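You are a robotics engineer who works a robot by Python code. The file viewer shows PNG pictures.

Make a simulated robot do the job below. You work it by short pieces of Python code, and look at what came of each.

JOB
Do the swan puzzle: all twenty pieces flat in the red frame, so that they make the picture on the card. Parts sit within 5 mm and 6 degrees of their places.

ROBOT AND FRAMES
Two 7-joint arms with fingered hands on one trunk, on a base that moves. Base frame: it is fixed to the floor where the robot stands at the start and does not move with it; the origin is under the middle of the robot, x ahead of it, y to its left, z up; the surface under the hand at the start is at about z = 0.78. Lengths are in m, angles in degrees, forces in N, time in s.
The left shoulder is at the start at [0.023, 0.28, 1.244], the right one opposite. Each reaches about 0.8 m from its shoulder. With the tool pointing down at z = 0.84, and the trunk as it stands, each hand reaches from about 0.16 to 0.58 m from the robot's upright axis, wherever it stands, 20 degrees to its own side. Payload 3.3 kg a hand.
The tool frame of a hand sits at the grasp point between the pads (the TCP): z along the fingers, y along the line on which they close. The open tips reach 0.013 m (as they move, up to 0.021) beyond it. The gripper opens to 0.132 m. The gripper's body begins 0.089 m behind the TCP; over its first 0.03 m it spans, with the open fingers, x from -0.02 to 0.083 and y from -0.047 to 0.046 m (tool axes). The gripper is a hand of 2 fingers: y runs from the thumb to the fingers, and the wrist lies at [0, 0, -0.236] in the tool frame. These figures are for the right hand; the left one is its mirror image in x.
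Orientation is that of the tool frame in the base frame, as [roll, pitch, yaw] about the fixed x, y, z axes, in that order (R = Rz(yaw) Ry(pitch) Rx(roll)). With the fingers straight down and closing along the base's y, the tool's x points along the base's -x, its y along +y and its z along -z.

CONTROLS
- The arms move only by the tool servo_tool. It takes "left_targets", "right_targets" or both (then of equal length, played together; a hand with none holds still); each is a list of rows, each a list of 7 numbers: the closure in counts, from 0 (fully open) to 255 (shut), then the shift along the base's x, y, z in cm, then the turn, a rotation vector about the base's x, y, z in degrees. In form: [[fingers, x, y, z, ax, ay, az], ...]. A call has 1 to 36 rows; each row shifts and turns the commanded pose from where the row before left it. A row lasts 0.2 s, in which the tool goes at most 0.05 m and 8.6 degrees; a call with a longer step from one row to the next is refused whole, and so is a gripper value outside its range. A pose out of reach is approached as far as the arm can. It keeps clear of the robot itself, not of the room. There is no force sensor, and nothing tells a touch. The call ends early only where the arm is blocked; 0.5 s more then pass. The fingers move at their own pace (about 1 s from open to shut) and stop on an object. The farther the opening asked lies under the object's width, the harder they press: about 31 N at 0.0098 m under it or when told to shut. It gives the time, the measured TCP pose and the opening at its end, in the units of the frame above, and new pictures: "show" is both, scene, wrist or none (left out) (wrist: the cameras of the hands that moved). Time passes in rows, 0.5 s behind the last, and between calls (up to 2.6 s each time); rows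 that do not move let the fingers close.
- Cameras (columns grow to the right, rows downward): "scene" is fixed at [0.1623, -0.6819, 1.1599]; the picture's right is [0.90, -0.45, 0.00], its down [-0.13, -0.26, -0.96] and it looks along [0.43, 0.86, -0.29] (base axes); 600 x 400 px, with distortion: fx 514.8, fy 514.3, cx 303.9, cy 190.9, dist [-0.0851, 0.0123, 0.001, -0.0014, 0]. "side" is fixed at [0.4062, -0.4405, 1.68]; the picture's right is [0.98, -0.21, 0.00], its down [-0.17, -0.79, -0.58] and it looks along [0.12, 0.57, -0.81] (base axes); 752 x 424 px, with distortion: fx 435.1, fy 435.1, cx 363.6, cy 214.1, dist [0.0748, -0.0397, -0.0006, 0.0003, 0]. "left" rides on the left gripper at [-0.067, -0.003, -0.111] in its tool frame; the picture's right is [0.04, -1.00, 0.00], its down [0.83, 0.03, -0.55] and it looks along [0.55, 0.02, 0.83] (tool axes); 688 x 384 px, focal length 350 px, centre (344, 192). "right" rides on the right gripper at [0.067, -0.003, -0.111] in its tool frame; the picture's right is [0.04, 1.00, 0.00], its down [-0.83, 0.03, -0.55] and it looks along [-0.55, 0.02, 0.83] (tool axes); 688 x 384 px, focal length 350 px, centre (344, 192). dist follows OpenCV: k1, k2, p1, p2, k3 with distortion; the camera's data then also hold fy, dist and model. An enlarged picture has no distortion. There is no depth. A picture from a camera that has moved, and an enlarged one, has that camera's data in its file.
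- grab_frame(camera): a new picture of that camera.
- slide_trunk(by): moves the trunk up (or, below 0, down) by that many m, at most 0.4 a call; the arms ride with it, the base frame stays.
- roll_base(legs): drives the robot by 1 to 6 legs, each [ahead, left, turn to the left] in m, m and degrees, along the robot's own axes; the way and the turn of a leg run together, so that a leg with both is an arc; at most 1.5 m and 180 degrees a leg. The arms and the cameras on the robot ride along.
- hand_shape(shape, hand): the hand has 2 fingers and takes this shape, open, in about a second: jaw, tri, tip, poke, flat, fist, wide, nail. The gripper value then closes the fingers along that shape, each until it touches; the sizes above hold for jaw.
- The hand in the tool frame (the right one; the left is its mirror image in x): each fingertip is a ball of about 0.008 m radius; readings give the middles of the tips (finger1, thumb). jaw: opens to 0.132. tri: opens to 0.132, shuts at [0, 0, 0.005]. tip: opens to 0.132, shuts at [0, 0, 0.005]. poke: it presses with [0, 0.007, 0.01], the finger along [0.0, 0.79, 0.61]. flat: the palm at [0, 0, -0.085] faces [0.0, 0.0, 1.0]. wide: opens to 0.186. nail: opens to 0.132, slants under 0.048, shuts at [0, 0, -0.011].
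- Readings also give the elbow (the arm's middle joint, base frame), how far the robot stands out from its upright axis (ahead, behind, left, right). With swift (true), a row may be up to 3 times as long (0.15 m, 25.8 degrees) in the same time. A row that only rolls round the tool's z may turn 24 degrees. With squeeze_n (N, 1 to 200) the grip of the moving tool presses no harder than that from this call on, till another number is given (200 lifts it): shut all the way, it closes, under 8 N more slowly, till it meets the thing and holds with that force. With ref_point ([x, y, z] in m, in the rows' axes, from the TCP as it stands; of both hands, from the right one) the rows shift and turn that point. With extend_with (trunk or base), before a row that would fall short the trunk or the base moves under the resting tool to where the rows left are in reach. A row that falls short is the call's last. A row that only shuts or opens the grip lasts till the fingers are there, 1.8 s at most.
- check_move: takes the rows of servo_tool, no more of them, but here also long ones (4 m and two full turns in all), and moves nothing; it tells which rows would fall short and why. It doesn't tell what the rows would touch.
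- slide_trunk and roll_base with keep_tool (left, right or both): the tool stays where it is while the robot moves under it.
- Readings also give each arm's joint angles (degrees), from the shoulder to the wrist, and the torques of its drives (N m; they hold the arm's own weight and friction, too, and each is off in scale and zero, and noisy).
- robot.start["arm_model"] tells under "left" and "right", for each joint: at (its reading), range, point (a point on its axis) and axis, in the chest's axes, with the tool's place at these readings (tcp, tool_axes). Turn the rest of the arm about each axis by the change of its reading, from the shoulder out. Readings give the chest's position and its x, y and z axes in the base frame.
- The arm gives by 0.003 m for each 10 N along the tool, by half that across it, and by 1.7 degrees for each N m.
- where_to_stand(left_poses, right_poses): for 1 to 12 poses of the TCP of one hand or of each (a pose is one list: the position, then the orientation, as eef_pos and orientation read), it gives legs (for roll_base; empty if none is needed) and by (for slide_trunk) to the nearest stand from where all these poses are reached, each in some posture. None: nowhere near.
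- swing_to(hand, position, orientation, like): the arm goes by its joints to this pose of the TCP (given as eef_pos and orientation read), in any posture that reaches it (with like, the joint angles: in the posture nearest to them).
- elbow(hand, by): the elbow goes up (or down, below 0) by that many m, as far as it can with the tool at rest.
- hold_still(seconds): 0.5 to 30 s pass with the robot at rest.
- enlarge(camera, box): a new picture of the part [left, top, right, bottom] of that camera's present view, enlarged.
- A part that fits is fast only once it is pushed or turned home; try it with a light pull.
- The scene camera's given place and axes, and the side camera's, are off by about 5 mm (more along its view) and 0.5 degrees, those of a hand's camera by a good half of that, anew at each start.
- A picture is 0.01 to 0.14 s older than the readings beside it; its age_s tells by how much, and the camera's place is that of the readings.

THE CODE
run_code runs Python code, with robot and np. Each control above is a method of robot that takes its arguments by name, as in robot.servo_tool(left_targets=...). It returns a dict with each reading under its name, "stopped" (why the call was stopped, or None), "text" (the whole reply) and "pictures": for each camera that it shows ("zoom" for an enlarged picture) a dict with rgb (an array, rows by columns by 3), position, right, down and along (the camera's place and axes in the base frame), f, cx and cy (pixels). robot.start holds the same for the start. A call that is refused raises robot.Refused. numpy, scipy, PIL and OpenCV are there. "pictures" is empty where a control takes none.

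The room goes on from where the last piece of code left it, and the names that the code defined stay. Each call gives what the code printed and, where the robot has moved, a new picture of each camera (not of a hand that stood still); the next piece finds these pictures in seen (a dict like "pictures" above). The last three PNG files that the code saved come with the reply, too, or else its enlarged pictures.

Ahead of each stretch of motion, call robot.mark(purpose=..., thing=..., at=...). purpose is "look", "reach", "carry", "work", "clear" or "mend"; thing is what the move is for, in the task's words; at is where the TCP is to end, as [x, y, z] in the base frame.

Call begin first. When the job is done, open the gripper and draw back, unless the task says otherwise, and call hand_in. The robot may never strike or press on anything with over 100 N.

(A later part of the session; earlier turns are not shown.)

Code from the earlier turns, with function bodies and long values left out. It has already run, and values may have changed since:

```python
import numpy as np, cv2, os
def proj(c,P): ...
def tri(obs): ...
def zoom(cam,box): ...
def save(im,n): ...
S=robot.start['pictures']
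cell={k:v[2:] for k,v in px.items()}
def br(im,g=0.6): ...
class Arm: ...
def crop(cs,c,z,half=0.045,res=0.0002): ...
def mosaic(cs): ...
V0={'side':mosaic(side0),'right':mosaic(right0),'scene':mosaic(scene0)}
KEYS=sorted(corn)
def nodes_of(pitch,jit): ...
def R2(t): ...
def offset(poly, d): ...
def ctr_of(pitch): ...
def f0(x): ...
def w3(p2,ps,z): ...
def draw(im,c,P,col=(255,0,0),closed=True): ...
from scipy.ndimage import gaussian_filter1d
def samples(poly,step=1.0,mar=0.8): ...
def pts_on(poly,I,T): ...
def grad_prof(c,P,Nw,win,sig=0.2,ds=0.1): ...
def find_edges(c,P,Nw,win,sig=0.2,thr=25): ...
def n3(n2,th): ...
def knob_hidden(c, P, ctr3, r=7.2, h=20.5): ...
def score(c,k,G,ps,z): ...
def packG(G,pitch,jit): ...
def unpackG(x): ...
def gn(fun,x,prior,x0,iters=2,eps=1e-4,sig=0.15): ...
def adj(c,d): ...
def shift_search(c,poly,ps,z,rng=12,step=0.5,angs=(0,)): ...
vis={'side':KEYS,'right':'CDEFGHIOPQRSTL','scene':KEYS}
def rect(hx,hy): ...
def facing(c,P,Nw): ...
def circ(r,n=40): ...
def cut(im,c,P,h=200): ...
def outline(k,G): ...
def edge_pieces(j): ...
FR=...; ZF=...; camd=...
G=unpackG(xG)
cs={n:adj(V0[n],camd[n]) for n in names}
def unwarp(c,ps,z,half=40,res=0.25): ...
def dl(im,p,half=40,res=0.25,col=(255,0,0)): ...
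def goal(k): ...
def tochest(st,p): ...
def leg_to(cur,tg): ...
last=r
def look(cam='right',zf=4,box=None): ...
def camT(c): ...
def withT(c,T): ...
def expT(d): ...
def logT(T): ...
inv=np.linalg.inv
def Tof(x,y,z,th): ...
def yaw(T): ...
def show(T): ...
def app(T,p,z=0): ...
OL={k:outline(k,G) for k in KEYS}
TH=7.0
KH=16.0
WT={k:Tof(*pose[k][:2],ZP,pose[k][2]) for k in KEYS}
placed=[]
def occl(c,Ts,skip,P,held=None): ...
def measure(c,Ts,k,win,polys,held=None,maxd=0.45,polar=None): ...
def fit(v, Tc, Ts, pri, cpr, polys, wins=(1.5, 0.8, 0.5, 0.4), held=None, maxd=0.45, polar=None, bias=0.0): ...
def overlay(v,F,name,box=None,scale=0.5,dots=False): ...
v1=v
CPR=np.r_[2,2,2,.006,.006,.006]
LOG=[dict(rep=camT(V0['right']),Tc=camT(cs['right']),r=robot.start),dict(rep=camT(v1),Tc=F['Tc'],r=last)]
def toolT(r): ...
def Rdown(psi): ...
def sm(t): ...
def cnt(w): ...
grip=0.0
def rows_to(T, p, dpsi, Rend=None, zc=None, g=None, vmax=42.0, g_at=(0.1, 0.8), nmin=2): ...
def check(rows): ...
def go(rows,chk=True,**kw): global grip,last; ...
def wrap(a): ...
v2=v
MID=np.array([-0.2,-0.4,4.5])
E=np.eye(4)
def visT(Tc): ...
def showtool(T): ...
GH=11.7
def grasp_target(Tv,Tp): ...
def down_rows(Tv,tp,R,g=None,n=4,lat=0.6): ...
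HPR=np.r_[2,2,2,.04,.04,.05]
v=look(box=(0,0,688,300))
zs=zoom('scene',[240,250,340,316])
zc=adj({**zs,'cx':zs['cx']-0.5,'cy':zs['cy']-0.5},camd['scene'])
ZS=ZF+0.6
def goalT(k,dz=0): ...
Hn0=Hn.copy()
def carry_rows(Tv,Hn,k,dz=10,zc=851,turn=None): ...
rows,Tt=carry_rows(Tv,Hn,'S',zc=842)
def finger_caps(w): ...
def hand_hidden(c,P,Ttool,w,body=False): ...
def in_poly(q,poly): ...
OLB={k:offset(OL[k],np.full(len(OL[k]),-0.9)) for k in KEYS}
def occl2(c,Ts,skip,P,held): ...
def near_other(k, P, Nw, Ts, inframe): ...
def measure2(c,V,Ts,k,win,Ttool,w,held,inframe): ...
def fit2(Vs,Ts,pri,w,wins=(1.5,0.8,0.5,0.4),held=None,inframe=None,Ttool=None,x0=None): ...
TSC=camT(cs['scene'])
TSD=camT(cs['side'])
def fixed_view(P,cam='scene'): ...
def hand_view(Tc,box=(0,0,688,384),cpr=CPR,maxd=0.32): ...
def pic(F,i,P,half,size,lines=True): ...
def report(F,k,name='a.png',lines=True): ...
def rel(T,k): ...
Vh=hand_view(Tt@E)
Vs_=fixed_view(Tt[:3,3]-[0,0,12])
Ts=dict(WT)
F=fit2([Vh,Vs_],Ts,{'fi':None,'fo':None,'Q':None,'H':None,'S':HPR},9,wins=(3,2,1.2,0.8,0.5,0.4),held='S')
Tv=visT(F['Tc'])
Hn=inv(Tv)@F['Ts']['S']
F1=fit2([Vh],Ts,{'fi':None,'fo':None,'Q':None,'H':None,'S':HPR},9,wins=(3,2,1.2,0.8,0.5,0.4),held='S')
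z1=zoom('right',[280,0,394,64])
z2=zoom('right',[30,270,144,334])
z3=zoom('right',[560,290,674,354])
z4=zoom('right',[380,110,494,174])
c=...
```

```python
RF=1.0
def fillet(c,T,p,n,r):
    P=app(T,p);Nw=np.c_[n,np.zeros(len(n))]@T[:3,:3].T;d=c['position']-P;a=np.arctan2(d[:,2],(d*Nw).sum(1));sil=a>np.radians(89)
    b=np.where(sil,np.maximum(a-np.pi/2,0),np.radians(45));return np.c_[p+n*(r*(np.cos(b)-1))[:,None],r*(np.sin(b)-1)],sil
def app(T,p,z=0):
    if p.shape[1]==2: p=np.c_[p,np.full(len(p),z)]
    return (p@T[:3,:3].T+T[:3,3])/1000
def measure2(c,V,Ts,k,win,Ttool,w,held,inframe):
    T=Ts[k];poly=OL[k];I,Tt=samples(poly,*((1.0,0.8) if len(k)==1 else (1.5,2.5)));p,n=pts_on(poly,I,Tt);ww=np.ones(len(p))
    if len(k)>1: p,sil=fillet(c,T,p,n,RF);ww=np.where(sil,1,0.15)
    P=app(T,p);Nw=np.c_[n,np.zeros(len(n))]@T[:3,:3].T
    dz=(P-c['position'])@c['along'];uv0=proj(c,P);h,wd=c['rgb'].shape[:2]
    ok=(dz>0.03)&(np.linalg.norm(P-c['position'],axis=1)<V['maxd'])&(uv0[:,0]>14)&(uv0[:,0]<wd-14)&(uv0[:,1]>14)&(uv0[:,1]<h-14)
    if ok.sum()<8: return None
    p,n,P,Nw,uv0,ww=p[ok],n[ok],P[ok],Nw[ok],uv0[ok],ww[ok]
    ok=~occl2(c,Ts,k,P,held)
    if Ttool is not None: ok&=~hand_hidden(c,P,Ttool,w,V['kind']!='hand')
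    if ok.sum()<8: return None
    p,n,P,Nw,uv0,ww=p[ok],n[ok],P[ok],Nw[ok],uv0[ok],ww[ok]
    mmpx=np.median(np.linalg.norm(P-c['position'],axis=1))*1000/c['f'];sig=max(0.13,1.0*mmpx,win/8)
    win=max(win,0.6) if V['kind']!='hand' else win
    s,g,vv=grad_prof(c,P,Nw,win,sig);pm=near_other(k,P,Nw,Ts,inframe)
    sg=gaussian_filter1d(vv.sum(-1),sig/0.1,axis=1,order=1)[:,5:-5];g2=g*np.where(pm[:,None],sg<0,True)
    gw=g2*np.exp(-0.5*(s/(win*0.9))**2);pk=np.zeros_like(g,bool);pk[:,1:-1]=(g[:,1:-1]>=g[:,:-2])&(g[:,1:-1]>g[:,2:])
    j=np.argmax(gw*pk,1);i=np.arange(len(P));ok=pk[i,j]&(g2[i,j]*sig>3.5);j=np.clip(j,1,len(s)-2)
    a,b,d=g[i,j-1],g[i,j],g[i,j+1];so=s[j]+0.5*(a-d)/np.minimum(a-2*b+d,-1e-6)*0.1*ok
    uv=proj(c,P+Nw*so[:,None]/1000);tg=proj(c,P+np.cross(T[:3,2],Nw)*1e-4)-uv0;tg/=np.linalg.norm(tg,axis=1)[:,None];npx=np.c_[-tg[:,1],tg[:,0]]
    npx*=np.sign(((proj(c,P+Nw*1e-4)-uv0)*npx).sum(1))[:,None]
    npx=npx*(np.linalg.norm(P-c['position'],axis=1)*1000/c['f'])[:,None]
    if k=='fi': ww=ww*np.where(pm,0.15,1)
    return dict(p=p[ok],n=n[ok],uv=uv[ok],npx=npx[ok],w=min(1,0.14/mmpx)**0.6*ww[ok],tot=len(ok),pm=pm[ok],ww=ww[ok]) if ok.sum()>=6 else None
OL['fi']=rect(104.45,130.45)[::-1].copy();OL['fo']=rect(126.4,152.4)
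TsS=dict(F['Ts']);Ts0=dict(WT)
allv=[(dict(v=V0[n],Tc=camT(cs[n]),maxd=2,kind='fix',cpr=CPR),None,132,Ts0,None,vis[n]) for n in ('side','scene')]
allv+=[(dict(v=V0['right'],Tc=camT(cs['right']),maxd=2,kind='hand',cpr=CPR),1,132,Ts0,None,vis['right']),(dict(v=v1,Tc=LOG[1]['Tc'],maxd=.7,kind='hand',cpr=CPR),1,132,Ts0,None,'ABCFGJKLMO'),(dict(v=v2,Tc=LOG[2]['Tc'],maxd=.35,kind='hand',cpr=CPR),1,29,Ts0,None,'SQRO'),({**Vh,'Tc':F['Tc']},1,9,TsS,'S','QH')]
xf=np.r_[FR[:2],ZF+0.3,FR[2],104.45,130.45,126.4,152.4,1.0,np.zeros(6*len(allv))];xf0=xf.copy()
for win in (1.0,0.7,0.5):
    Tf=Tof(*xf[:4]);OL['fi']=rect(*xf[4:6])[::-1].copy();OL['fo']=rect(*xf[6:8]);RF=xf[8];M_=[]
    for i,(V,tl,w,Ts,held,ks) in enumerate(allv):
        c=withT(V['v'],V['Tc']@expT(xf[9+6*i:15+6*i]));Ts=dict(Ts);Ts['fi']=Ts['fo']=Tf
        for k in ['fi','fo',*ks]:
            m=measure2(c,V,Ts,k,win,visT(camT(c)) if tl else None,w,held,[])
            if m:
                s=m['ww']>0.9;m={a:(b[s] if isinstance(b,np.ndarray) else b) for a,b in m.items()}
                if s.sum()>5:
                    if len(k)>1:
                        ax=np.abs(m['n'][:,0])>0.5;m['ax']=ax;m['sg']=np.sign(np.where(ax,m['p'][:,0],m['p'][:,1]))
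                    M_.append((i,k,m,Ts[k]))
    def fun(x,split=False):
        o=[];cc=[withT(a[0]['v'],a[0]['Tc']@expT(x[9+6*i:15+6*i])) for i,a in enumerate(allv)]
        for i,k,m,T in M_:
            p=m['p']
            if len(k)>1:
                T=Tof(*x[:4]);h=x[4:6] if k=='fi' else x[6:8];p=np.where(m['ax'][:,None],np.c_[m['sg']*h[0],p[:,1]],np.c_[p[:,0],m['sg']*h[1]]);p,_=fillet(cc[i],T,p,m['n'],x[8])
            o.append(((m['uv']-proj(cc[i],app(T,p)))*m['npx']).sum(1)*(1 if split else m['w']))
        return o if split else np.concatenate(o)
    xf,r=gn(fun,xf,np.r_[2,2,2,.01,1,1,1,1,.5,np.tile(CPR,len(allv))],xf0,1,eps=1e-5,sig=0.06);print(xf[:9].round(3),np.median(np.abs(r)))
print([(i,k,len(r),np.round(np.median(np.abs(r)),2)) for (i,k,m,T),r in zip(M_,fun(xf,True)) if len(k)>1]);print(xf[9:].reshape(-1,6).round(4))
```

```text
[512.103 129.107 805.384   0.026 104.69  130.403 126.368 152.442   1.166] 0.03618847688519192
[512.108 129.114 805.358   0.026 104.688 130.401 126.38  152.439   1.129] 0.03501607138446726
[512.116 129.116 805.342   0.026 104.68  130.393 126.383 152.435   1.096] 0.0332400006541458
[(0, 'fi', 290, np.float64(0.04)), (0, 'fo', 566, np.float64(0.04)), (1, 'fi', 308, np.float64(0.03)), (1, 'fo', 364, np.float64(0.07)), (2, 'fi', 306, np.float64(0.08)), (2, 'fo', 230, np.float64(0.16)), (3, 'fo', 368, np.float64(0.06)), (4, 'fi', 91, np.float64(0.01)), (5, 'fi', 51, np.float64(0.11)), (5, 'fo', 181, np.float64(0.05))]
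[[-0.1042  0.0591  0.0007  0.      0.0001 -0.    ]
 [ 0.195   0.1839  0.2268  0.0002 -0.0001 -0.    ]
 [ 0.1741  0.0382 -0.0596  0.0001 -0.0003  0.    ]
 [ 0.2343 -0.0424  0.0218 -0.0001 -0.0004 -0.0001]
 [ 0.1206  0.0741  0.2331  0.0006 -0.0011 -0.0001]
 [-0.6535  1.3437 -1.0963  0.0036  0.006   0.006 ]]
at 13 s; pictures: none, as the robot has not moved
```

```python
FR=np.array([xf[0],xf[1],xf[3]]);ZF=xf[2];RF=1.05;OL['fi']=rect(104.5,130.45)[::-1].copy();OL['fo']=rect(126.4,152.42);WT['fi']=WT['fo']=Tof(*FR[:2],ZF,FR[2]);ZS=ZF+0.4
TSC=TSC@expT(xf[15:21]);TSD=TSD@expT(xf[9:15]);Vs_['Tc']=TSC
Ts=dict(WT);Ts['S']=F['Ts']['S'];Vh['Tc']=F['Tc']
F=fit2([Vh,Vs_],Ts,{'fi':None,'fo':None,'Q':None,'H':None,'S':HPR},9,wins=(1.0,0.6,0.5,0.4),held='S')
print(F['q']);Tv=visT(F['Tc']);print(showtool(Tv),rel(F['Ts']['S'],'S'),F['sd']['S'].round(4),F['sd']['cam'].round(4))
Hn=inv(Tv)@F['Ts']['S']
def step_rows(Tv,Tt,n=2,lat=1.0):
    return down_rows(Tv,Tt[:3,3],Tt[:3,:3],n=n,lat=lat)
Tt=goalT('S',8.5)@inv(Hn);rows=step_rows(Tv,Tt);print(np.round(rows,3))
robot.mark(purpose='carry',thing='lotus corner piece',at=list(Tt[:3,3]/1000))
go(rows)
Vh=hand_view(Tt@E);Vs_=fixed_view(Tt[:3,3]-[0,0,12]);Ts=dict(WT);Ts['S']=Tt@Hn
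F=fit2([Vh,Vs_],Ts,{'fi':None,'fo':None,'Q':None,'H':None,'S':HPR},9,wins=(2,1.2,0.8,0.5,0.4),held='S')
print(F['q']);Tv=visT(F['Tc']);print(showtool(Tv),showtool(Tt),rel(F['Ts']['S'],'S'),F['sd']['S'].round(4),F['sd']['cam'].round(4))
Hn0=Hn;Hn=inv(Tv)@F['Ts']['S'];print('in-hand change',show(inv(Hn0)@Hn));report(F,'S')
```

```text
[{'fi': (46, 51, 0.04, 0.0), 'fo': (260, 328, 0.06, -0.0), 'Q': (90, 92, 0.01, 0.0), 'S': (153, 153, 0.03, 0.01)}, {'fi': (179, 183, 0.03, -0.0), 'fo': (87, 162, 0.17, -0.16), 'S': (150, 163, 0.08, 0.03)}]
[ 437.97   21.49  829.13 -134.77   -1.58    2.17] [ 0.35 -1.09  8.12  0.22  1.41  1.16] [0.0451 0.0657 0.0709 0.002  0.0016 0.0011] [0.1227 0.2554 0.1014 0.0016 0.0007 0.0006]
[[255.     -0.035   0.072   0.02   -0.691  -0.597  -0.101]
 [255.     -0.035   0.072   0.02   -0.691  -0.597  -0.101]]
  moved 2 rows; stopped None t 14.0 [0.4355, 0.0252, 0.8309] [179.2, 0.3, -134.9] w 0.0086 [76.6, 34.1, -115.7, 124.2, -66.7, -28.0, 56.8]
[{'fi': (81, 90, 0.04, 0.02), 'fo': (326, 337, 0.1, 0.08), 'Q': (92, 96, 0.07, 0.03), 'H': (16, 16, 0.04, -0.04), 'S': (153, 153, 0.02, 0.01)}, {'fi': (157, 184, 0.1, -0.07), 'fo': (90, 163, 0.17, -0.17), 'S': (139, 163, 0.06, 0.01)}]
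[ 437.36   23.14  829.3  -134.87   -0.55    0.85] [ 437.28   22.94  829.53 -134.96   -0.38    0.79] [ 0.01  0.14  8.52  0.06 -0.21  0.26] [0.0409 0.0476 0.0757 0.0017 0.0015 0.0011] [0.1164 0.093  0.0947 0.0006 0.0007 0.0004]
in-hand change [-0.04 -0.07  0.25 -0.04 -0.26  0.1 ]
at 14 s; pictures: scene, side, a.png
```

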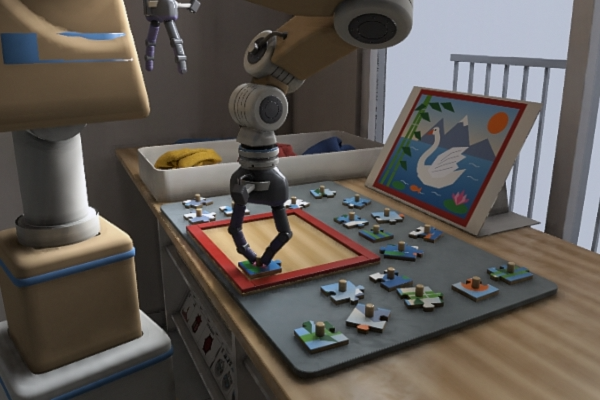

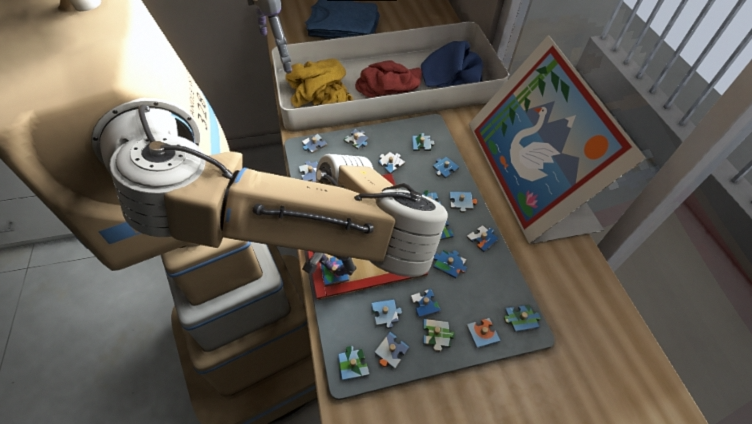

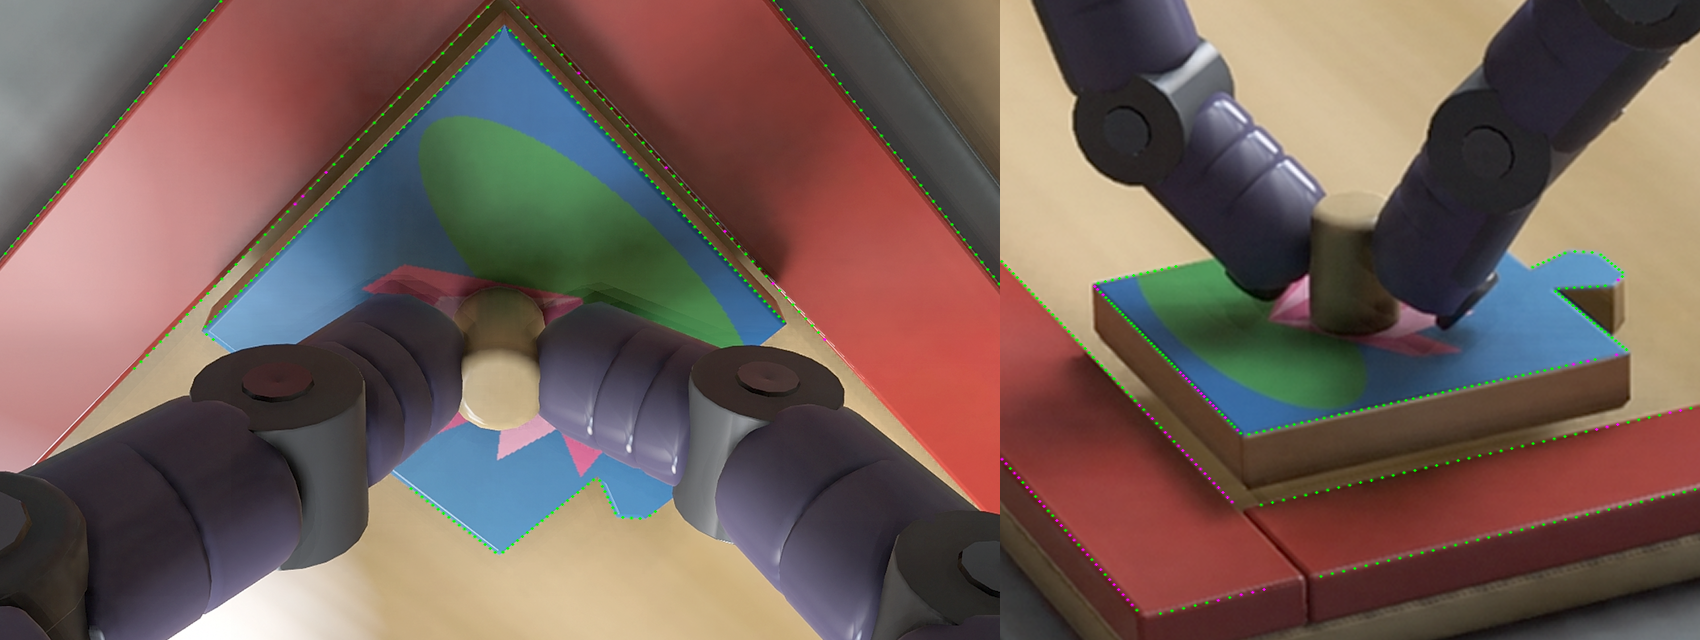

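```python
Tt=goalT('S',-0.2)@inv(Hn);rows=step_rows(Tv,Tt,3,0.4);print(np.round(rows,3))
robot.mark(purpose='carry',thing='lotus corner piece',at=list(Tt[:3,3]/1000))
go(rows)
Vh=hand_view(Tt@E);Vs_=fixed_view(Tt[:3,3]-[0,0,12]);Ts=dict(WT);Ts['S']=Tt@Hn
F=fit2([Vh,Vs_],Ts,{'fi':None,'fo':None,'Q':None,'H':None,'S':HPR},9,wins=(1.5,0.8,0.5,0.4),held='S',inframe=['S'])
print(F['q']);Tv=visT(F['Tc']);print(showtool(Tv),showtool(Tt),rel(F['Ts']['S'],'S'),F['sd']['S'].round(4),F['sd']['cam'].round(4))
Hn0=Hn;Hn=inv(Tv)@F['Ts']['S'];print('in-hand change',show(inv(Hn0)@Hn));report(F,'S')
```

```text
[[255.     -0.006  -0.018  -0.226   0.197  -0.232  -0.054]
 [255.     -0.001  -0.001  -0.42    0.016  -0.019  -0.004]
 [255.     -0.     -0.     -0.226   0.     -0.     -0.   ]]
  moved 3 rows; stopped None t 15.0 [0.4364, 0.0245, 0.8209] [179.2, 0.3, -134.9] w 0.0089 [75.2, 34.0, -116.0, 122.9, -65.7, -29.0, 55.4]
[{'fi': (13, 44, 0.13, -0.07), 'fo': (311, 343, 0.09, 0.07), 'Q': (81, 85, 0.08, 0.06), 'H': (22, 22, 0.02, -0.02), 'S': (129, 153, 0.03, 0.0)}, {'fi': (178, 184, 0.05, 0.01), 'fo': (93, 163, 0.17, -0.12), 'S': (112, 162, 0.06, 0.01)}]
[ 436.41   23.2   820.9  -134.88   -0.41    0.64] [ 437.29   22.94  820.58 -134.93   -0.29    1.06] [-0.73  0.29  0.14  0.27  0.28  0.64] [0.0454 0.0544 0.0787 0.002  0.0021 0.0012] [0.1364 0.0913 0.1182 0.0007 0.0008 0.0006]
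in-hand change [0.18 0.12 0.02 0.22 0.69 0.51]
at 15 s; pictures: scene, right, side, a.png
```

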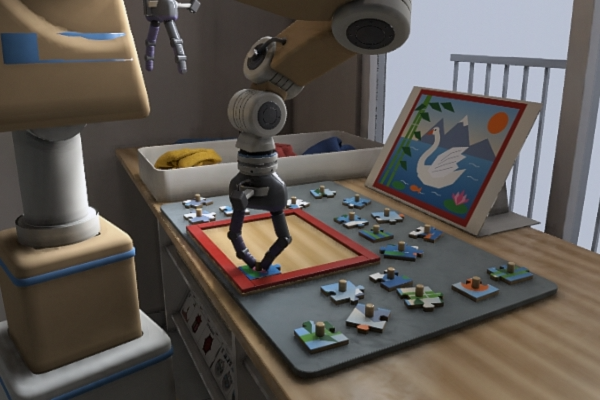

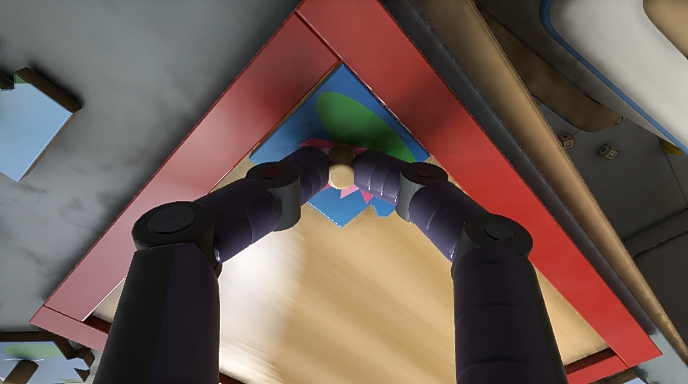

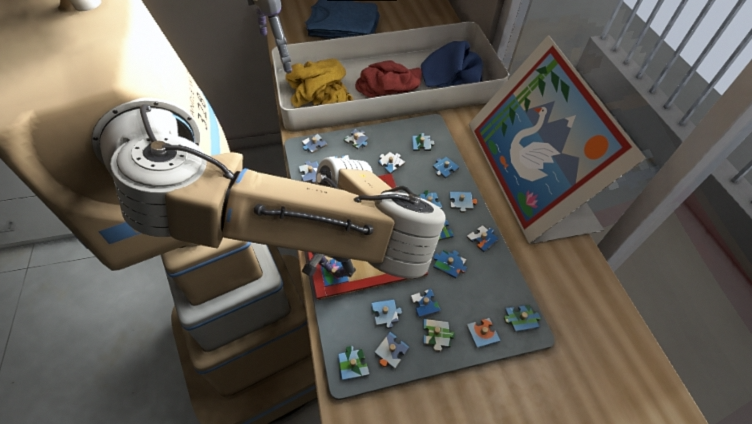

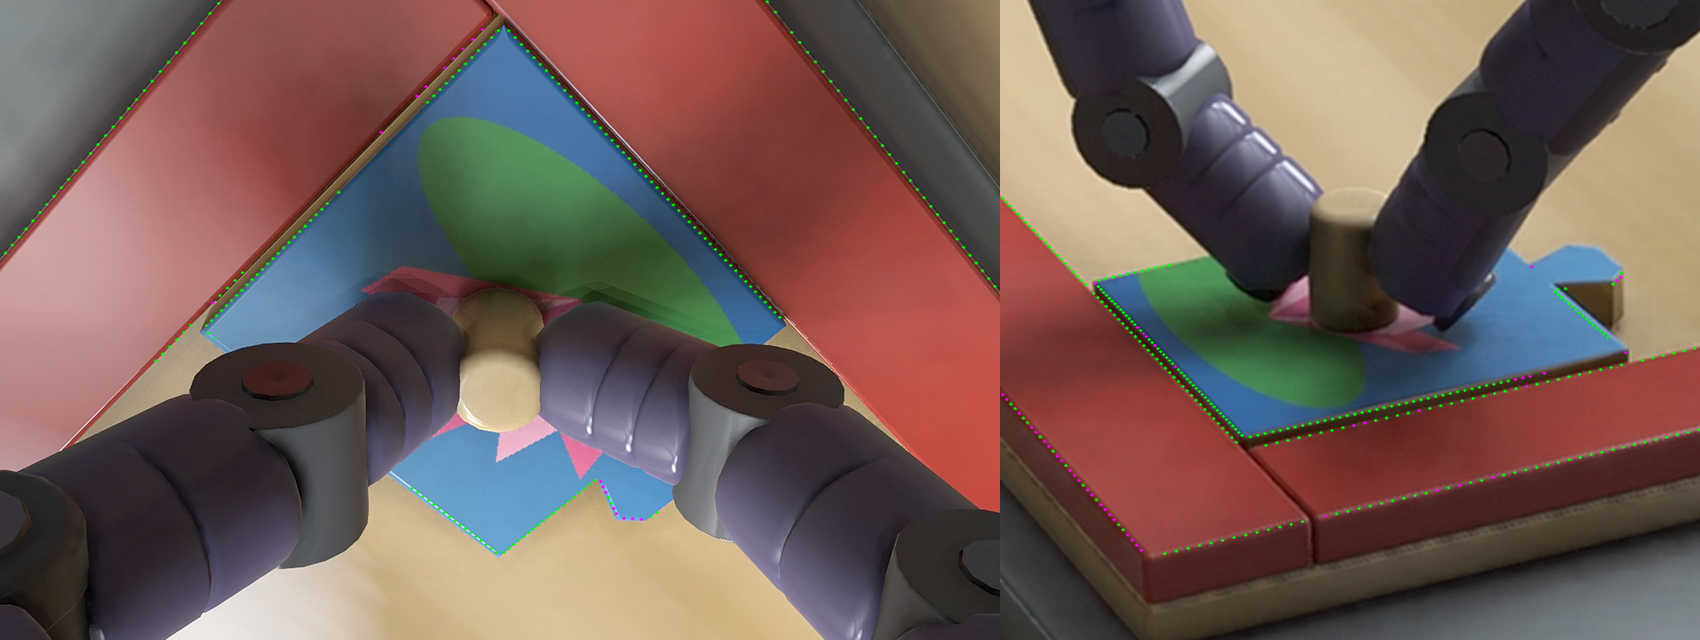

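```python
import inspect
def pick_peak(s,g,pm,win):
    pk=np.zeros_like(g,bool);pk[:,1:-1]=(g[:,1:-1]>=g[:,:-2])&(g[:,1:-1]>g[:,2:]);gw=g*np.exp(-0.5*(s/(win*0.9))**2)*pk
    j=np.argmax(gw,1);j1=np.argmax(gw>=0.5*gw.max(1,keepdims=True),1);return np.where(pm,j1,j),pk
def measure2(c,V,Ts,k,win,Ttool,w,held,inframe):
    T=Ts[k];poly=OL[k];I,Tt=samples(poly,*((1.0,0.8) if len(k)==1 else (1.5,2.5)));p,n=pts_on(poly,I,Tt);ww=np.ones(len(p))
    if len(k)>1: p,sil=fillet(c,T,p,n,RF);ww=np.where(sil,1,0.15)
    P=app(T,p);Nw=np.c_[n,np.zeros(len(n))]@T[:3,:3].T
    dz=(P-c['position'])@c['along'];uv0=proj(c,P);h,wd=c['rgb'].shape[:2]
    ok=(dz>0.03)&(np.linalg.norm(P-c['position'],axis=1)<V['maxd'])&(uv0[:,0]>14)&(uv0[:,0]<wd-14)&(uv0[:,1]>14)&(uv0[:,1]<h-14)
    if ok.sum()<8: return None
    p,n,P,Nw,uv0,ww=p[ok],n[ok],P[ok],Nw[ok],uv0[ok],ww[ok]
    ok=~occl2(c,Ts,k,P,held)
    if Ttool is not None: ok&=~hand_hidden(c,P,Ttool,w,V['kind']!='hand')
    if ok.sum()<8: return None
    p,n,P,Nw,uv0,ww=p[ok],n[ok],P[ok],Nw[ok],uv0[ok],ww[ok]
    mmpx=np.median(np.linalg.norm(P-c['position'],axis=1))*1000/c['f'];sig=max(0.12,0.9*mmpx,win/10)
    win=max(win,0.6) if V['kind']!='hand' else win
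    s,g,vv=grad_prof(c,P,Nw,win,sig);pm=near_other(k,P,Nw,Ts,inframe)
    j,pk=pick_peak(s,g,pm&(k!='fi'),win);i=np.arange(len(P));ok=pk[i,j]&(g[i,j]*sig>3.5);j=np.clip(j,1,len(s)-2)
    a,b,d=g[i,j-1],g[i,j],g[i,j+1];so=s[j]+0.5*(a-d)/np.minimum(a-2*b+d,-1e-6)*0.1*ok
    uv=proj(c,P+Nw*so[:,None]/1000);tg=proj(c,P+np.cross(T[:3,2],Nw)*1e-4)-uv0;tg/=np.linalg.norm(tg,axis=1)[:,None];npx=np.c_[-tg[:,1],tg[:,0]]
    npx*=np.sign(((proj(c,P+Nw*1e-4)-uv0)*npx).sum(1))[:,None]
    npx=npx*(np.linalg.norm(P-c['position'],axis=1)*1000/c['f'])[:,None]
    if k=='fi': ww=ww*np.where(pm,0.15,1)
    return dict(p=p[ok],n=n[ok],uv=uv[ok],npx=npx[ok],w=min(1,0.14/mmpx)**0.6*ww[ok],tot=len(ok),pm=pm[ok],ww=ww[ok]) if ok.sum()>=6 else None
Vh['Tc']=F['Tc'];Ts=dict(F['Ts'])
F=fit2([Vh,Vs_],Ts,{'fi':None,'fo':None,'Q':None,'H':None,'S':HPR},9,wins=(0.8,0.5,0.4),held='S',inframe=['S']);print(F['q'],rel(F['Ts']['S'],'S'));Tv=visT(F['Tc'])
d=goalT('S')[:3,3]-F['Ts']['S'][:3,3];d[2]=-0.3
robot.mark(purpose='carry',thing='lotus corner piece',at=list((Tv[:3,3]+d)/1000))
go([[255,*map(float,d*0.09),0,0,0]])
robot.mark(purpose='clear',thing='lotus corner piece',at=list((Tv[:3,3]+d)/1000))
go([[cnt(26),0,0,0,0,0,0]],chk=False)
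Vh=hand_view(Tof(*d,0)@F['Tc']);Vs_=fixed_view(Tv[:3,3]-[0,0,12]);Ts=dict(WT);Ts['S']=goalT('S')
F=fit2([Vh,Vs_],Ts,{'fi':None,'fo':None,'Q':None,'H':None,'S':np.r_[1,1,1,.01,.01,.03]},26,wins=(1.5,0.8,0.5,0.4),inframe=['S'])
print(F['q']);Tv0=Tv;Tv=visT(F['Tc']);print(Tv[:3,3]-Tv0[:3,3],d,rel(F['Ts']['S'],'S'),F['sd']['S'].round(4));report(F,'S')
```

```text
[{'fi': (35, 44, 0.15, 0.15), 'fo': (311, 343, 0.08, 0.07), 'Q': (81, 85, 0.08, 0.06), 'H': (22, 22, 0.02, -0.02), 'S': (126, 153, 0.02, 0.0)}, {'fi': (179, 184, 0.05, 0.01), 'fo': (99, 163, 0.16, -0.09), 'S': (109, 162, 0.07, 0.01)}] [-0.73  0.28  0.16  0.22  0.19  0.54]
  moved 1 rows; stopped None t 15.4 [0.4366, 0.0243, 0.8209] [179.2, 0.3, -134.9] w 0.0089 [75.2, 34.1, -115.9, 122.8, -65.6, -28.9, 55.1]
  moved 1 rows; stopped None t 16.7 [0.4368, 0.0248, 0.823] [179.2, 0.3, -134.9] w 0.0285 [75.2, 34.1, -115.9, 122.6, -65.6, -28.9, 55.0]
[{'fi': (52, 66, 0.05, -0.03), 'fo': (197, 286, 0.08, 0.04), 'Q': (82, 86, 0.04, 0.02), 'H': (15, 15, 0.02, -0.02), 'S': (154, 165, 0.02, -0.0)}, {'fi': (167, 187, 0.07, -0.01), 'fo': (105, 165, 0.13, -0.08), 'S': (80, 145, 0.13, 0.01)}]
[ 0.78566946 -0.64573275 -0.18663461] [ 0.73980037 -0.25720043 -0.3       ] [-0.21 -0.04 -0.38  0.02  1.23  0.36] [0.0484 0.0625 0.0918 0.0028 0.0026 0.0012]
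at 17 s; pictures: scene, right, side, a.png
```

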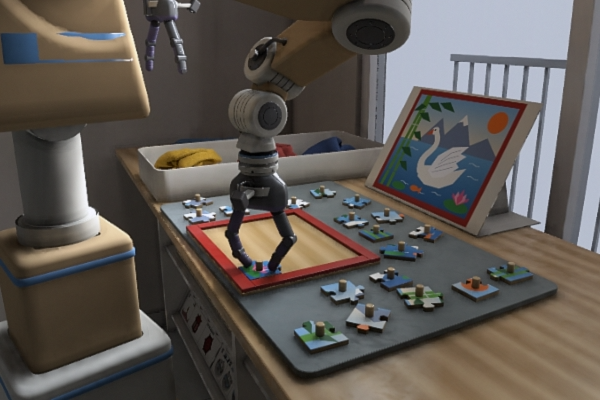

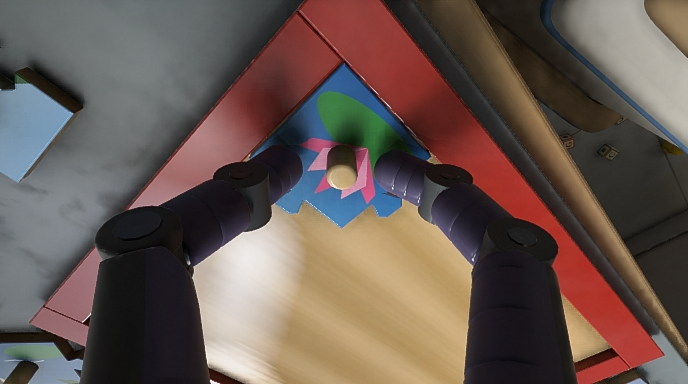

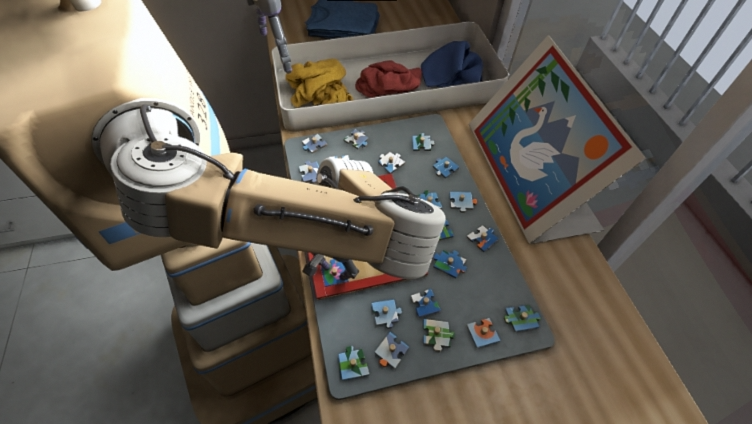

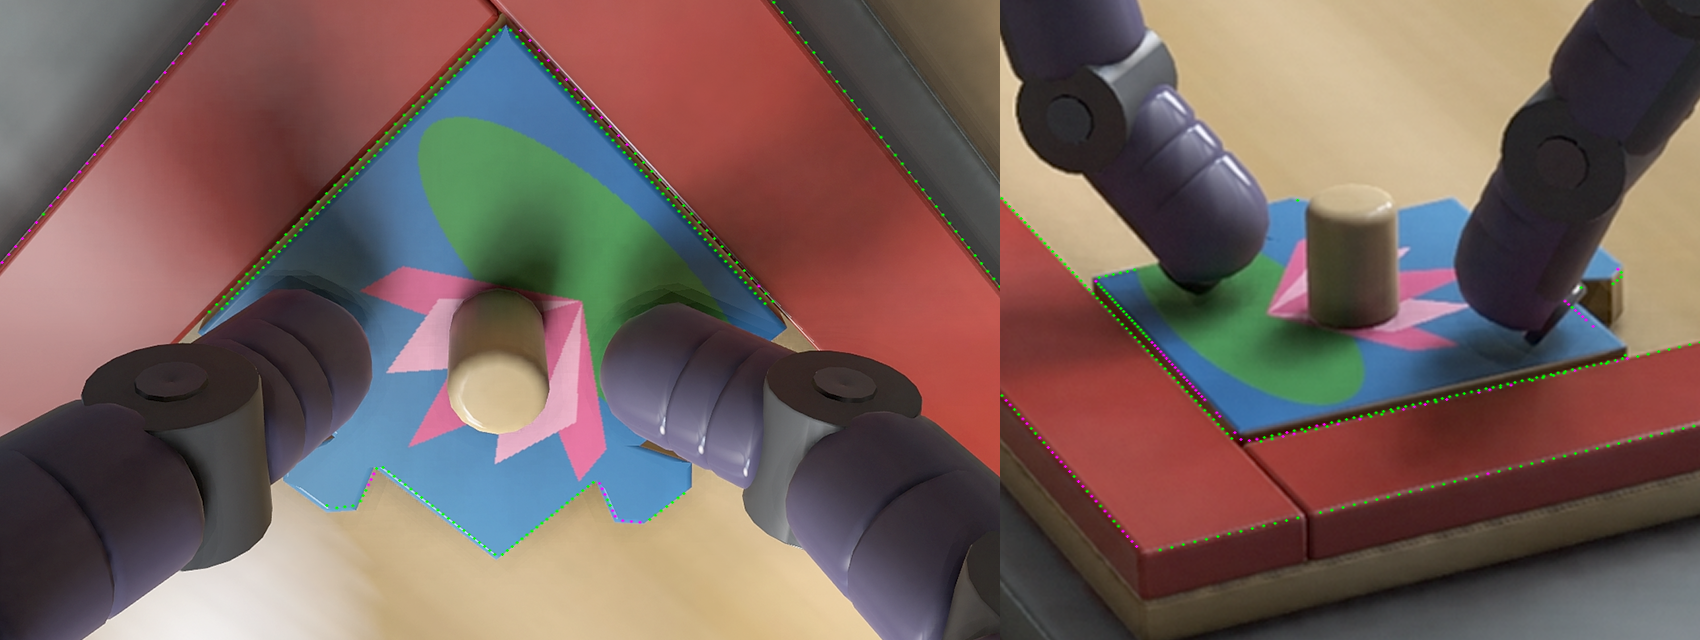

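```python
def measure2(c,V,Ts,k,win,Ttool,w,held,inframe):
    T=Ts[k];poly=OL[k];I,Tt=samples(poly,*((1.0,0.8) if len(k)==1 else (1.5,2.5)));p,n=pts_on(poly,I,Tt);ww=np.ones(len(p))
    if len(k)>1: p,sil=fillet(c,T,p,n,RF);ww=np.where(sil,1,0.12)
    P=app(T,p);Nw=np.c_[n,np.zeros(len(n))]@T[:3,:3].T
    dz=(P-c['position'])@c['along'];uv0=proj(c,P);h,wd=c['rgb'].shape[:2]
    ok=(dz>0.03)&(np.linalg.norm(P-c['position'],axis=1)<V['maxd'])&(uv0[:,0]>14)&(uv0[:,0]<wd-14)&(uv0[:,1]>14)&(uv0[:,1]<h-14)
    if ok.sum()<8: return None
    p,n,P,Nw,uv0,ww=p[ok],n[ok],P[ok],Nw[ok],uv0[ok],ww[ok]
    ok=~occl2(c,Ts,k,P,held)
    if Ttool is not None: ok&=~hand_hidden(c,P,Ttool,w,V['kind']!='hand')
    if ok.sum()<8: return None
    p,n,P,Nw,uv0,ww=p[ok],n[ok],P[ok],Nw[ok],uv0[ok],ww[ok]
    mp=((P-c['position'])@c['along'])*1000/c['f'];mmpx=np.median(mp);sig=max(0.12,0.8*mmpx,win/10);win=max(win,2.2*mmpx)
    tg=proj(c,P+np.cross(T[:3,2],Nw)*1e-4)-uv0;tg/=np.linalg.norm(tg,axis=1)[:,None];npx=np.c_[-tg[:,1],tg[:,0]]
    npx*=np.sign(((proj(c,P+Nw*1e-4)-uv0)*npx).sum(1))[:,None]
    ds=0.05;m=int(3*sig/ds)+1;nn=int(win/ds);s=np.arange(-nn-m,nn+m+1)*ds;vv=0
    for a in(-0.3,0,0.3):
        uv=(uv0[:,None,:]+(npx[:,None,:]*s[None,:,None]+tg[:,None,:]*a)/mp[:,None,None]).astype(np.float32)
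        vv=vv+cv2.remap(c['rgb'],uv[...,0],uv[...,1],cv2.INTER_LINEAR,borderMode=cv2.BORDER_REPLICATE).astype(np.float32)/3
    gv=gaussian_filter1d(vv,sig/ds,axis=1,order=1)[:,m:-m]/ds;s=s[m:-m];lum=gv.mean(-1,keepdims=True)
    g=np.linalg.norm(0.6*lum+1.5*(gv-lum),axis=-1);pm=near_other(k,P,Nw,Ts,inframe)
    j,pk=pick_peak(s,g,pm&(k!='fi'),win);i=np.arange(len(P));ok=pk[i,j]&(g[i,j]*sig>3.0);j=np.clip(j,1,len(s)-2)
    a,b,d=g[i,j-1],g[i,j],g[i,j+1];so=s[j]+0.5*(a-d)/np.minimum(a-2*b+d,-1e-6)*ds*ok
    uv=uv0+npx*(so/mp)[:,None];npx=npx*mp[:,None]
    if k=='fi': ww=ww*np.where(pm,0.15,1)
    return dict(p=p[ok],n=n[ok],uv=uv[ok],npx=npx[ok],w=min(1,0.14/mmpx)**0.6*ww[ok],tot=len(ok),pm=pm[ok],ww=ww[ok]) if ok.sum()>=6 else None
Vh['Tc']=F['Tc'];Ts['S']=goalT('S',0.4)
for pr in (np.r_[1,1,1,0,0,.03],np.r_[1,1,1,.02,.02,.03]):
    F=fit2([Vh,Vs_],Ts,{'fi':None,'fo':None,'Q':None,'H':None,'S':pr},28,wins=(1.0,0.6,0.5,0.4),inframe=['S']);print(F['q'],rel(F['Ts']['S'],'S'),showtool(visT(F['Tc'])))
P=F['Ts']['S'][:3,3]
save(np.hstack([pic(F,0,P+[18,18,0],200,(800,640),False),pic(F,1,P,150,(900,640))]),'a.png')
```

```text
[{'fi': (56, 65, 0.11, -0.11), 'fo': (271, 282, 0.06, 0.01), 'Q': (86, 86, 0.01, 0.0), 'H': (14, 14, 0.01, -0.01), 'S': (163, 164, 0.05, 0.01)}, {'fi': (186, 187, 0.04, 0.03), 'fo': (99, 165, 0.18, -0.09), 'S': (139, 140, 0.08, 0.04)}] [-0.45 -0.45  0.71 -0.27 -0.    0.  ] [ 437.11   22.58  820.33 -134.85   -0.46    0.71]
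[{'fi': (51, 65, 0.12, -0.12), 'fo': (269, 282, 0.06, 0.0), 'Q': (86, 86, 0.01, -0.0), 'H': (14, 14, 0.01, -0.01), 'S': (164, 164, 0.02, -0.0)}, {'fi': (186, 187, 0.03, 0.02), 'fo': (109, 165, 0.17, -0.07), 'S': (139, 140, 0.03, 0.01)}] [-0.43 -0.45  0.68 -0.31 -0.21 -0.31] [ 437.12   22.58  820.32 -134.85   -0.46    0.71]
at 17 s; pictures: a.png
```

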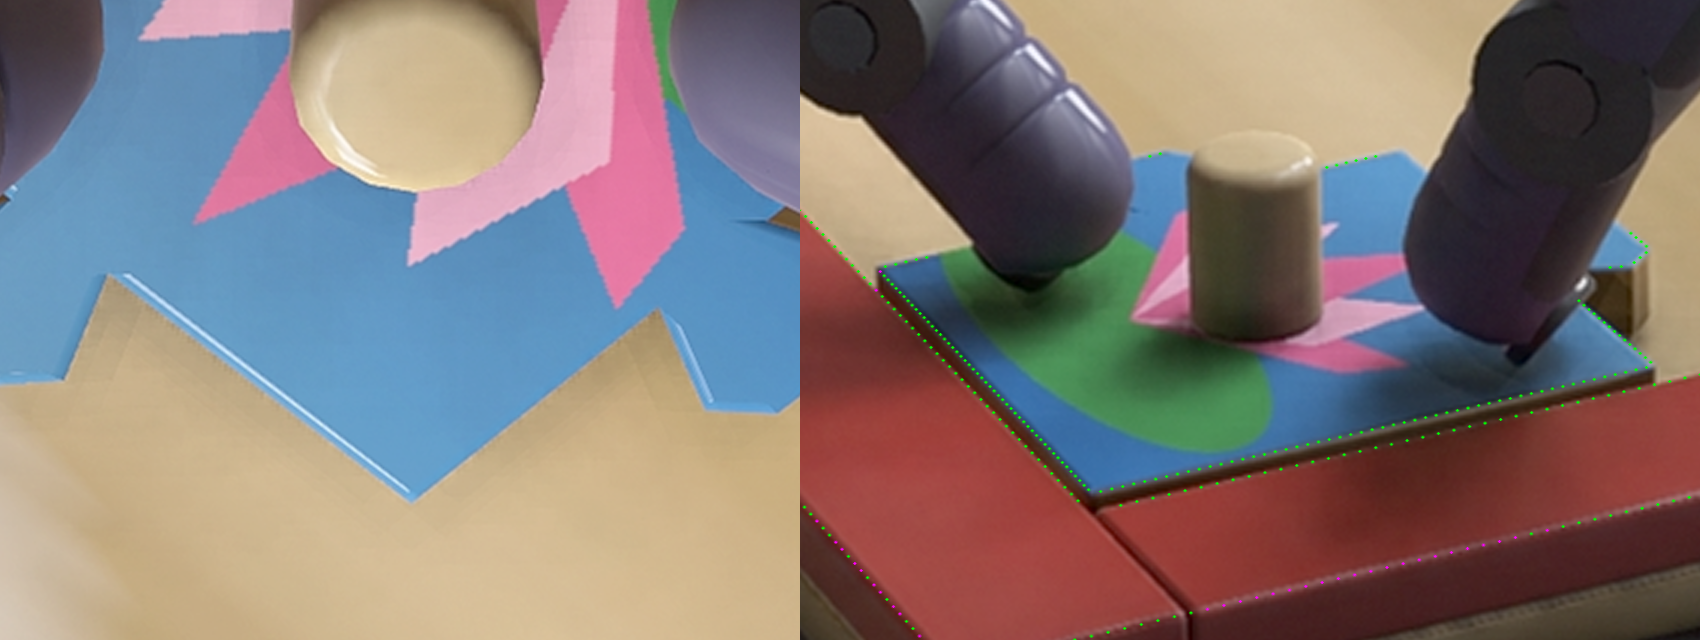

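```python
ZS=ZF+1.1;WT['S']=goalT('S')@Tof(-0.45,-0.45,0,np.radians(-0.27));placed=['S'];Tv=visT(F['Tc'])
St=dict(Tv=Tv,Hn=None,k=None,F=F);TRACE=[]
NPR=np.r_[.35,.35,0,0,0,.008];MPR=np.r_[.3,.3,0,0,0,.005]
def flat(T,z): return Tof(T[0,3],T[1,3],z,yaw(T))
def observe(Tt,k,mode,wins,prk=None):
    # mode: 'mat' (piece lies on the mat), 'held', 'in' (held, down in the frame), 'set' (let go in the frame)
    w=last['right_grip_width']*1000;Ts=dict(WT);pri={'fi':None,'fo':None}
    for j in KEYS:
        if j!=k and np.linalg.norm(WT[j][:2,3]-Tt[:2,3])<230: pri[j]=NPR if j in placed else None
    if mode in('held','in'): Ts[k]=Tt@St['Hn'];pri[k]=HPR
    elif mode=='mat': pri[k]=MPR
    else: Ts[k]=flat(St['Tp'],ZS);pri[k]=np.r_[1,1,.15,.003,.003,.03]
    if prk is not None: pri[k]=prk
    Vs=[hand_view(Tt@E,box=(0,0,688,350))]
    if mode!='mat': Vs.append(fixed_view(Ts[k][:3,3]+[0,0,3]))
    return solve(Vs,Ts,pri,w,wins,k,mode,Tt)
def solve(Vs,Ts,pri,w,wins,k,mode,Tt):
    held=k if mode in('held','in') else None;inf=placed+([k] if mode in('in','set') and k not in placed else [])
    F=fit2(Vs,Ts,pri,w,wins=wins[:-2],held=held,inframe=inf)
    Ts2=dict(Ts);Ts2[k]=F['Ts'][k] if held else Ts[k];Vs[0]['Tc']=F['Tc']
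    F=fit2(Vs,Ts2,pri,w,wins=(0.8,)+tuple(wins[-2:]),held=held,inframe=inf);F.update(pri=pri,w=w,mode=mode,k=k,Tt=Tt)
    Tv=visT(F['Tc']);St.update(Tv=Tv,F=F,Tp=F['Ts'][k],k=k)
    qq=lambda q:' '.join('%s:%d/%d'%(a,b[0],b[1]) for a,b in q.items())
    print('  [%s %s] err'%(k,mode),(showtool(Tv)-showtool(Tt)).round(2),'|',' || '.join(qq(q) for q in F['q']))
    good=sum(b[0] for b in F['q'][0].values())/sum(b[1] for b in F['q'][0].values());F['good']=good
    mv={}
    for j in placed:
        if j in pri and j!=k and good>0.7 and F['sd'][j][:2].max()<0.12 and F['q'][0].get(j,(0,1))[0]>0.7*F['q'][0].get(j,(0,1))[1]:
            d=inv(WT[j])@F['Ts'][j]
            if np.linalg.norm(d[:2,3])>0.15 or abs(yaw(d))>0.004: mv[j]=rel(F['Ts'][j],j)[[0,1,3]]
            WT[j]=flat(F['Ts'][j],ZS)
    if mv: print('   updated',mv)
    if held:
        Hn=inv(Tv)@F['Ts'][k];print('   in hand change',show(inv(St['Hn'])@Hn));St['Hn']=Hn
    TRACE.append(dict(k=k,mode=mode,Tv=Tv,Tt=Tt,q=last['right_joint angles'],t=last['time_s']))
    return F
def plan_pick(k,pref=None,allowed=None):
    Tv=St['Tv'];ps=np.degrees(yaw(Tv));turn=wrap(np.degrees(FR[2]-yaw(WT[k])));j7=last['right_joint angles'][6];a=Tv[:3,3];b=WT[k][:3,3];g=goalT(k)[:3,3]
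    c=[]
    for tn in ([turn] if abs(turn)<165 else [turn,turn-np.sign(turn)*360]):
        for d in np.arange(-200,201,10.):
            if allowed and not allowed(ps+d):continue
            cost=0.25*abs(d)+max(0,abs(d)-50)+1.2*max(0,abs(j7-d)-105)+1.2*max(0,abs(j7-d-tn)-105)+abs(tn)
            if pref is not None: cost+=0.4*abs(j7-d-tn-pref)
            c.append((cost,d,tn))
    for cost,d,tn in sorted(c)[:25]:
        W=[(np.r_[a[:2],845],0),(np.r_[b[:2],845],d),(np.r_[b[:2],815],0),(np.r_[b[:2],815],-12*np.sign(tn)),(np.r_[b[:2],853],12*np.sign(tn)),(np.r_[(b+g)[:2]/2,853],tn/2),(np.r_[g[:2],853],tn/2),(np.r_[g[:2],820],0),(np.r_[g[:2],820],15*np.sign(tn))]
        rows=[];p=a
        for w_,t_ in W:
            for _ in range(2 if abs(t_)>150 else 1): n_=2 if abs(t_)>150 else 1;rows.append([grip,*map(float,(w_-p)/10/n_),0,0,float(t_/n_)])
            p=w_
        if check(rows)[0]: return d,tn
    raise RuntimeError('no yaw: '+check(rows)[1])
def reach(k,name,pref=None,allowed=None):
    d,tn=plan_pick(k,pref,allowed);Tv=St['Tv'];psi=np.degrees(yaw(Tv))+d;R=Rdown(psi);tp=WT[k][:3,3]+[0,0,GH+21]-R@MID
    rows=rows_to(Tv,tp,d,R,zc=846 if Tv[2,3]<850 else None,g=cnt(28));St.update(turn=tn,name=name);print(k,'pick yaw',round(psi),'d',d,'turn',round(tn))
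    robot.mark(purpose='reach',thing=name,at=list(tp/1000));go(rows)
    Tt=np.eye(4);Tt[:3,:3]=R;Tt[:3,3]=tp
    F=observe(Tt,k,'mat',(3.5,2.5,1.5,0.8,0.5,0.4));print('   piece',show(inv(WT[k])@F['Ts'][k]));return F
def grasp(k,sq=9):
    Tv=St['Tv'];tp,R=grasp_target(Tv,St['Tp']);rows=down_rows(Tv,tp,R,n=3,lat=0.5)+[[grip,0,0,0,0,0,0],[255,0,0,0,0,0,0]]
    robot.mark(purpose='reach',thing=St['name'],at=list(tp/1000));go(rows,squeeze_n=sq)
    Tt=np.eye(4);Tt[:3,:3]=R;Tt[:3,3]=tp;T0=St['Tp'];St['Hn']=inv(Tt)@T0@Tof(0,0,0.6,0)
    F=observe(Tt,k,'held',(2,1.2,0.8,0.5,0.4));print('   grasp moved it',show(inv(T0)@F['Ts'][k]),'knob in tool',(St['Hn']@[0,0,GH,1])[:3].round(2),last['right_fingertips']);return F
F=reach('O','piece left of the lotus',pref=70);report(F,'O')
```

```text
O pick yaw -85 d 50.0 turn -93
  moved 13 rows; stopped None t 20.1 [0.6159, -0.0817, 0.8389] [-180.0, 0.6, -85.0] w 0.0291 [86.5, 47.4, -119.6, 88.7, -56.9, -2.0, -38.4]
  [O mat] err [-0.32 -0.56  0.87 -0.21  0.14  0.34] | fi:129/156 fo:160/177 D:71/71 H:43/43 P:72/72 Q:193/195 R:57/57 S:77/77 O:178/178
   piece [-0.04  0.17  0.   -0.22 -0.    0.  ]
at 20 s; pictures: scene, right, side, a.png
```

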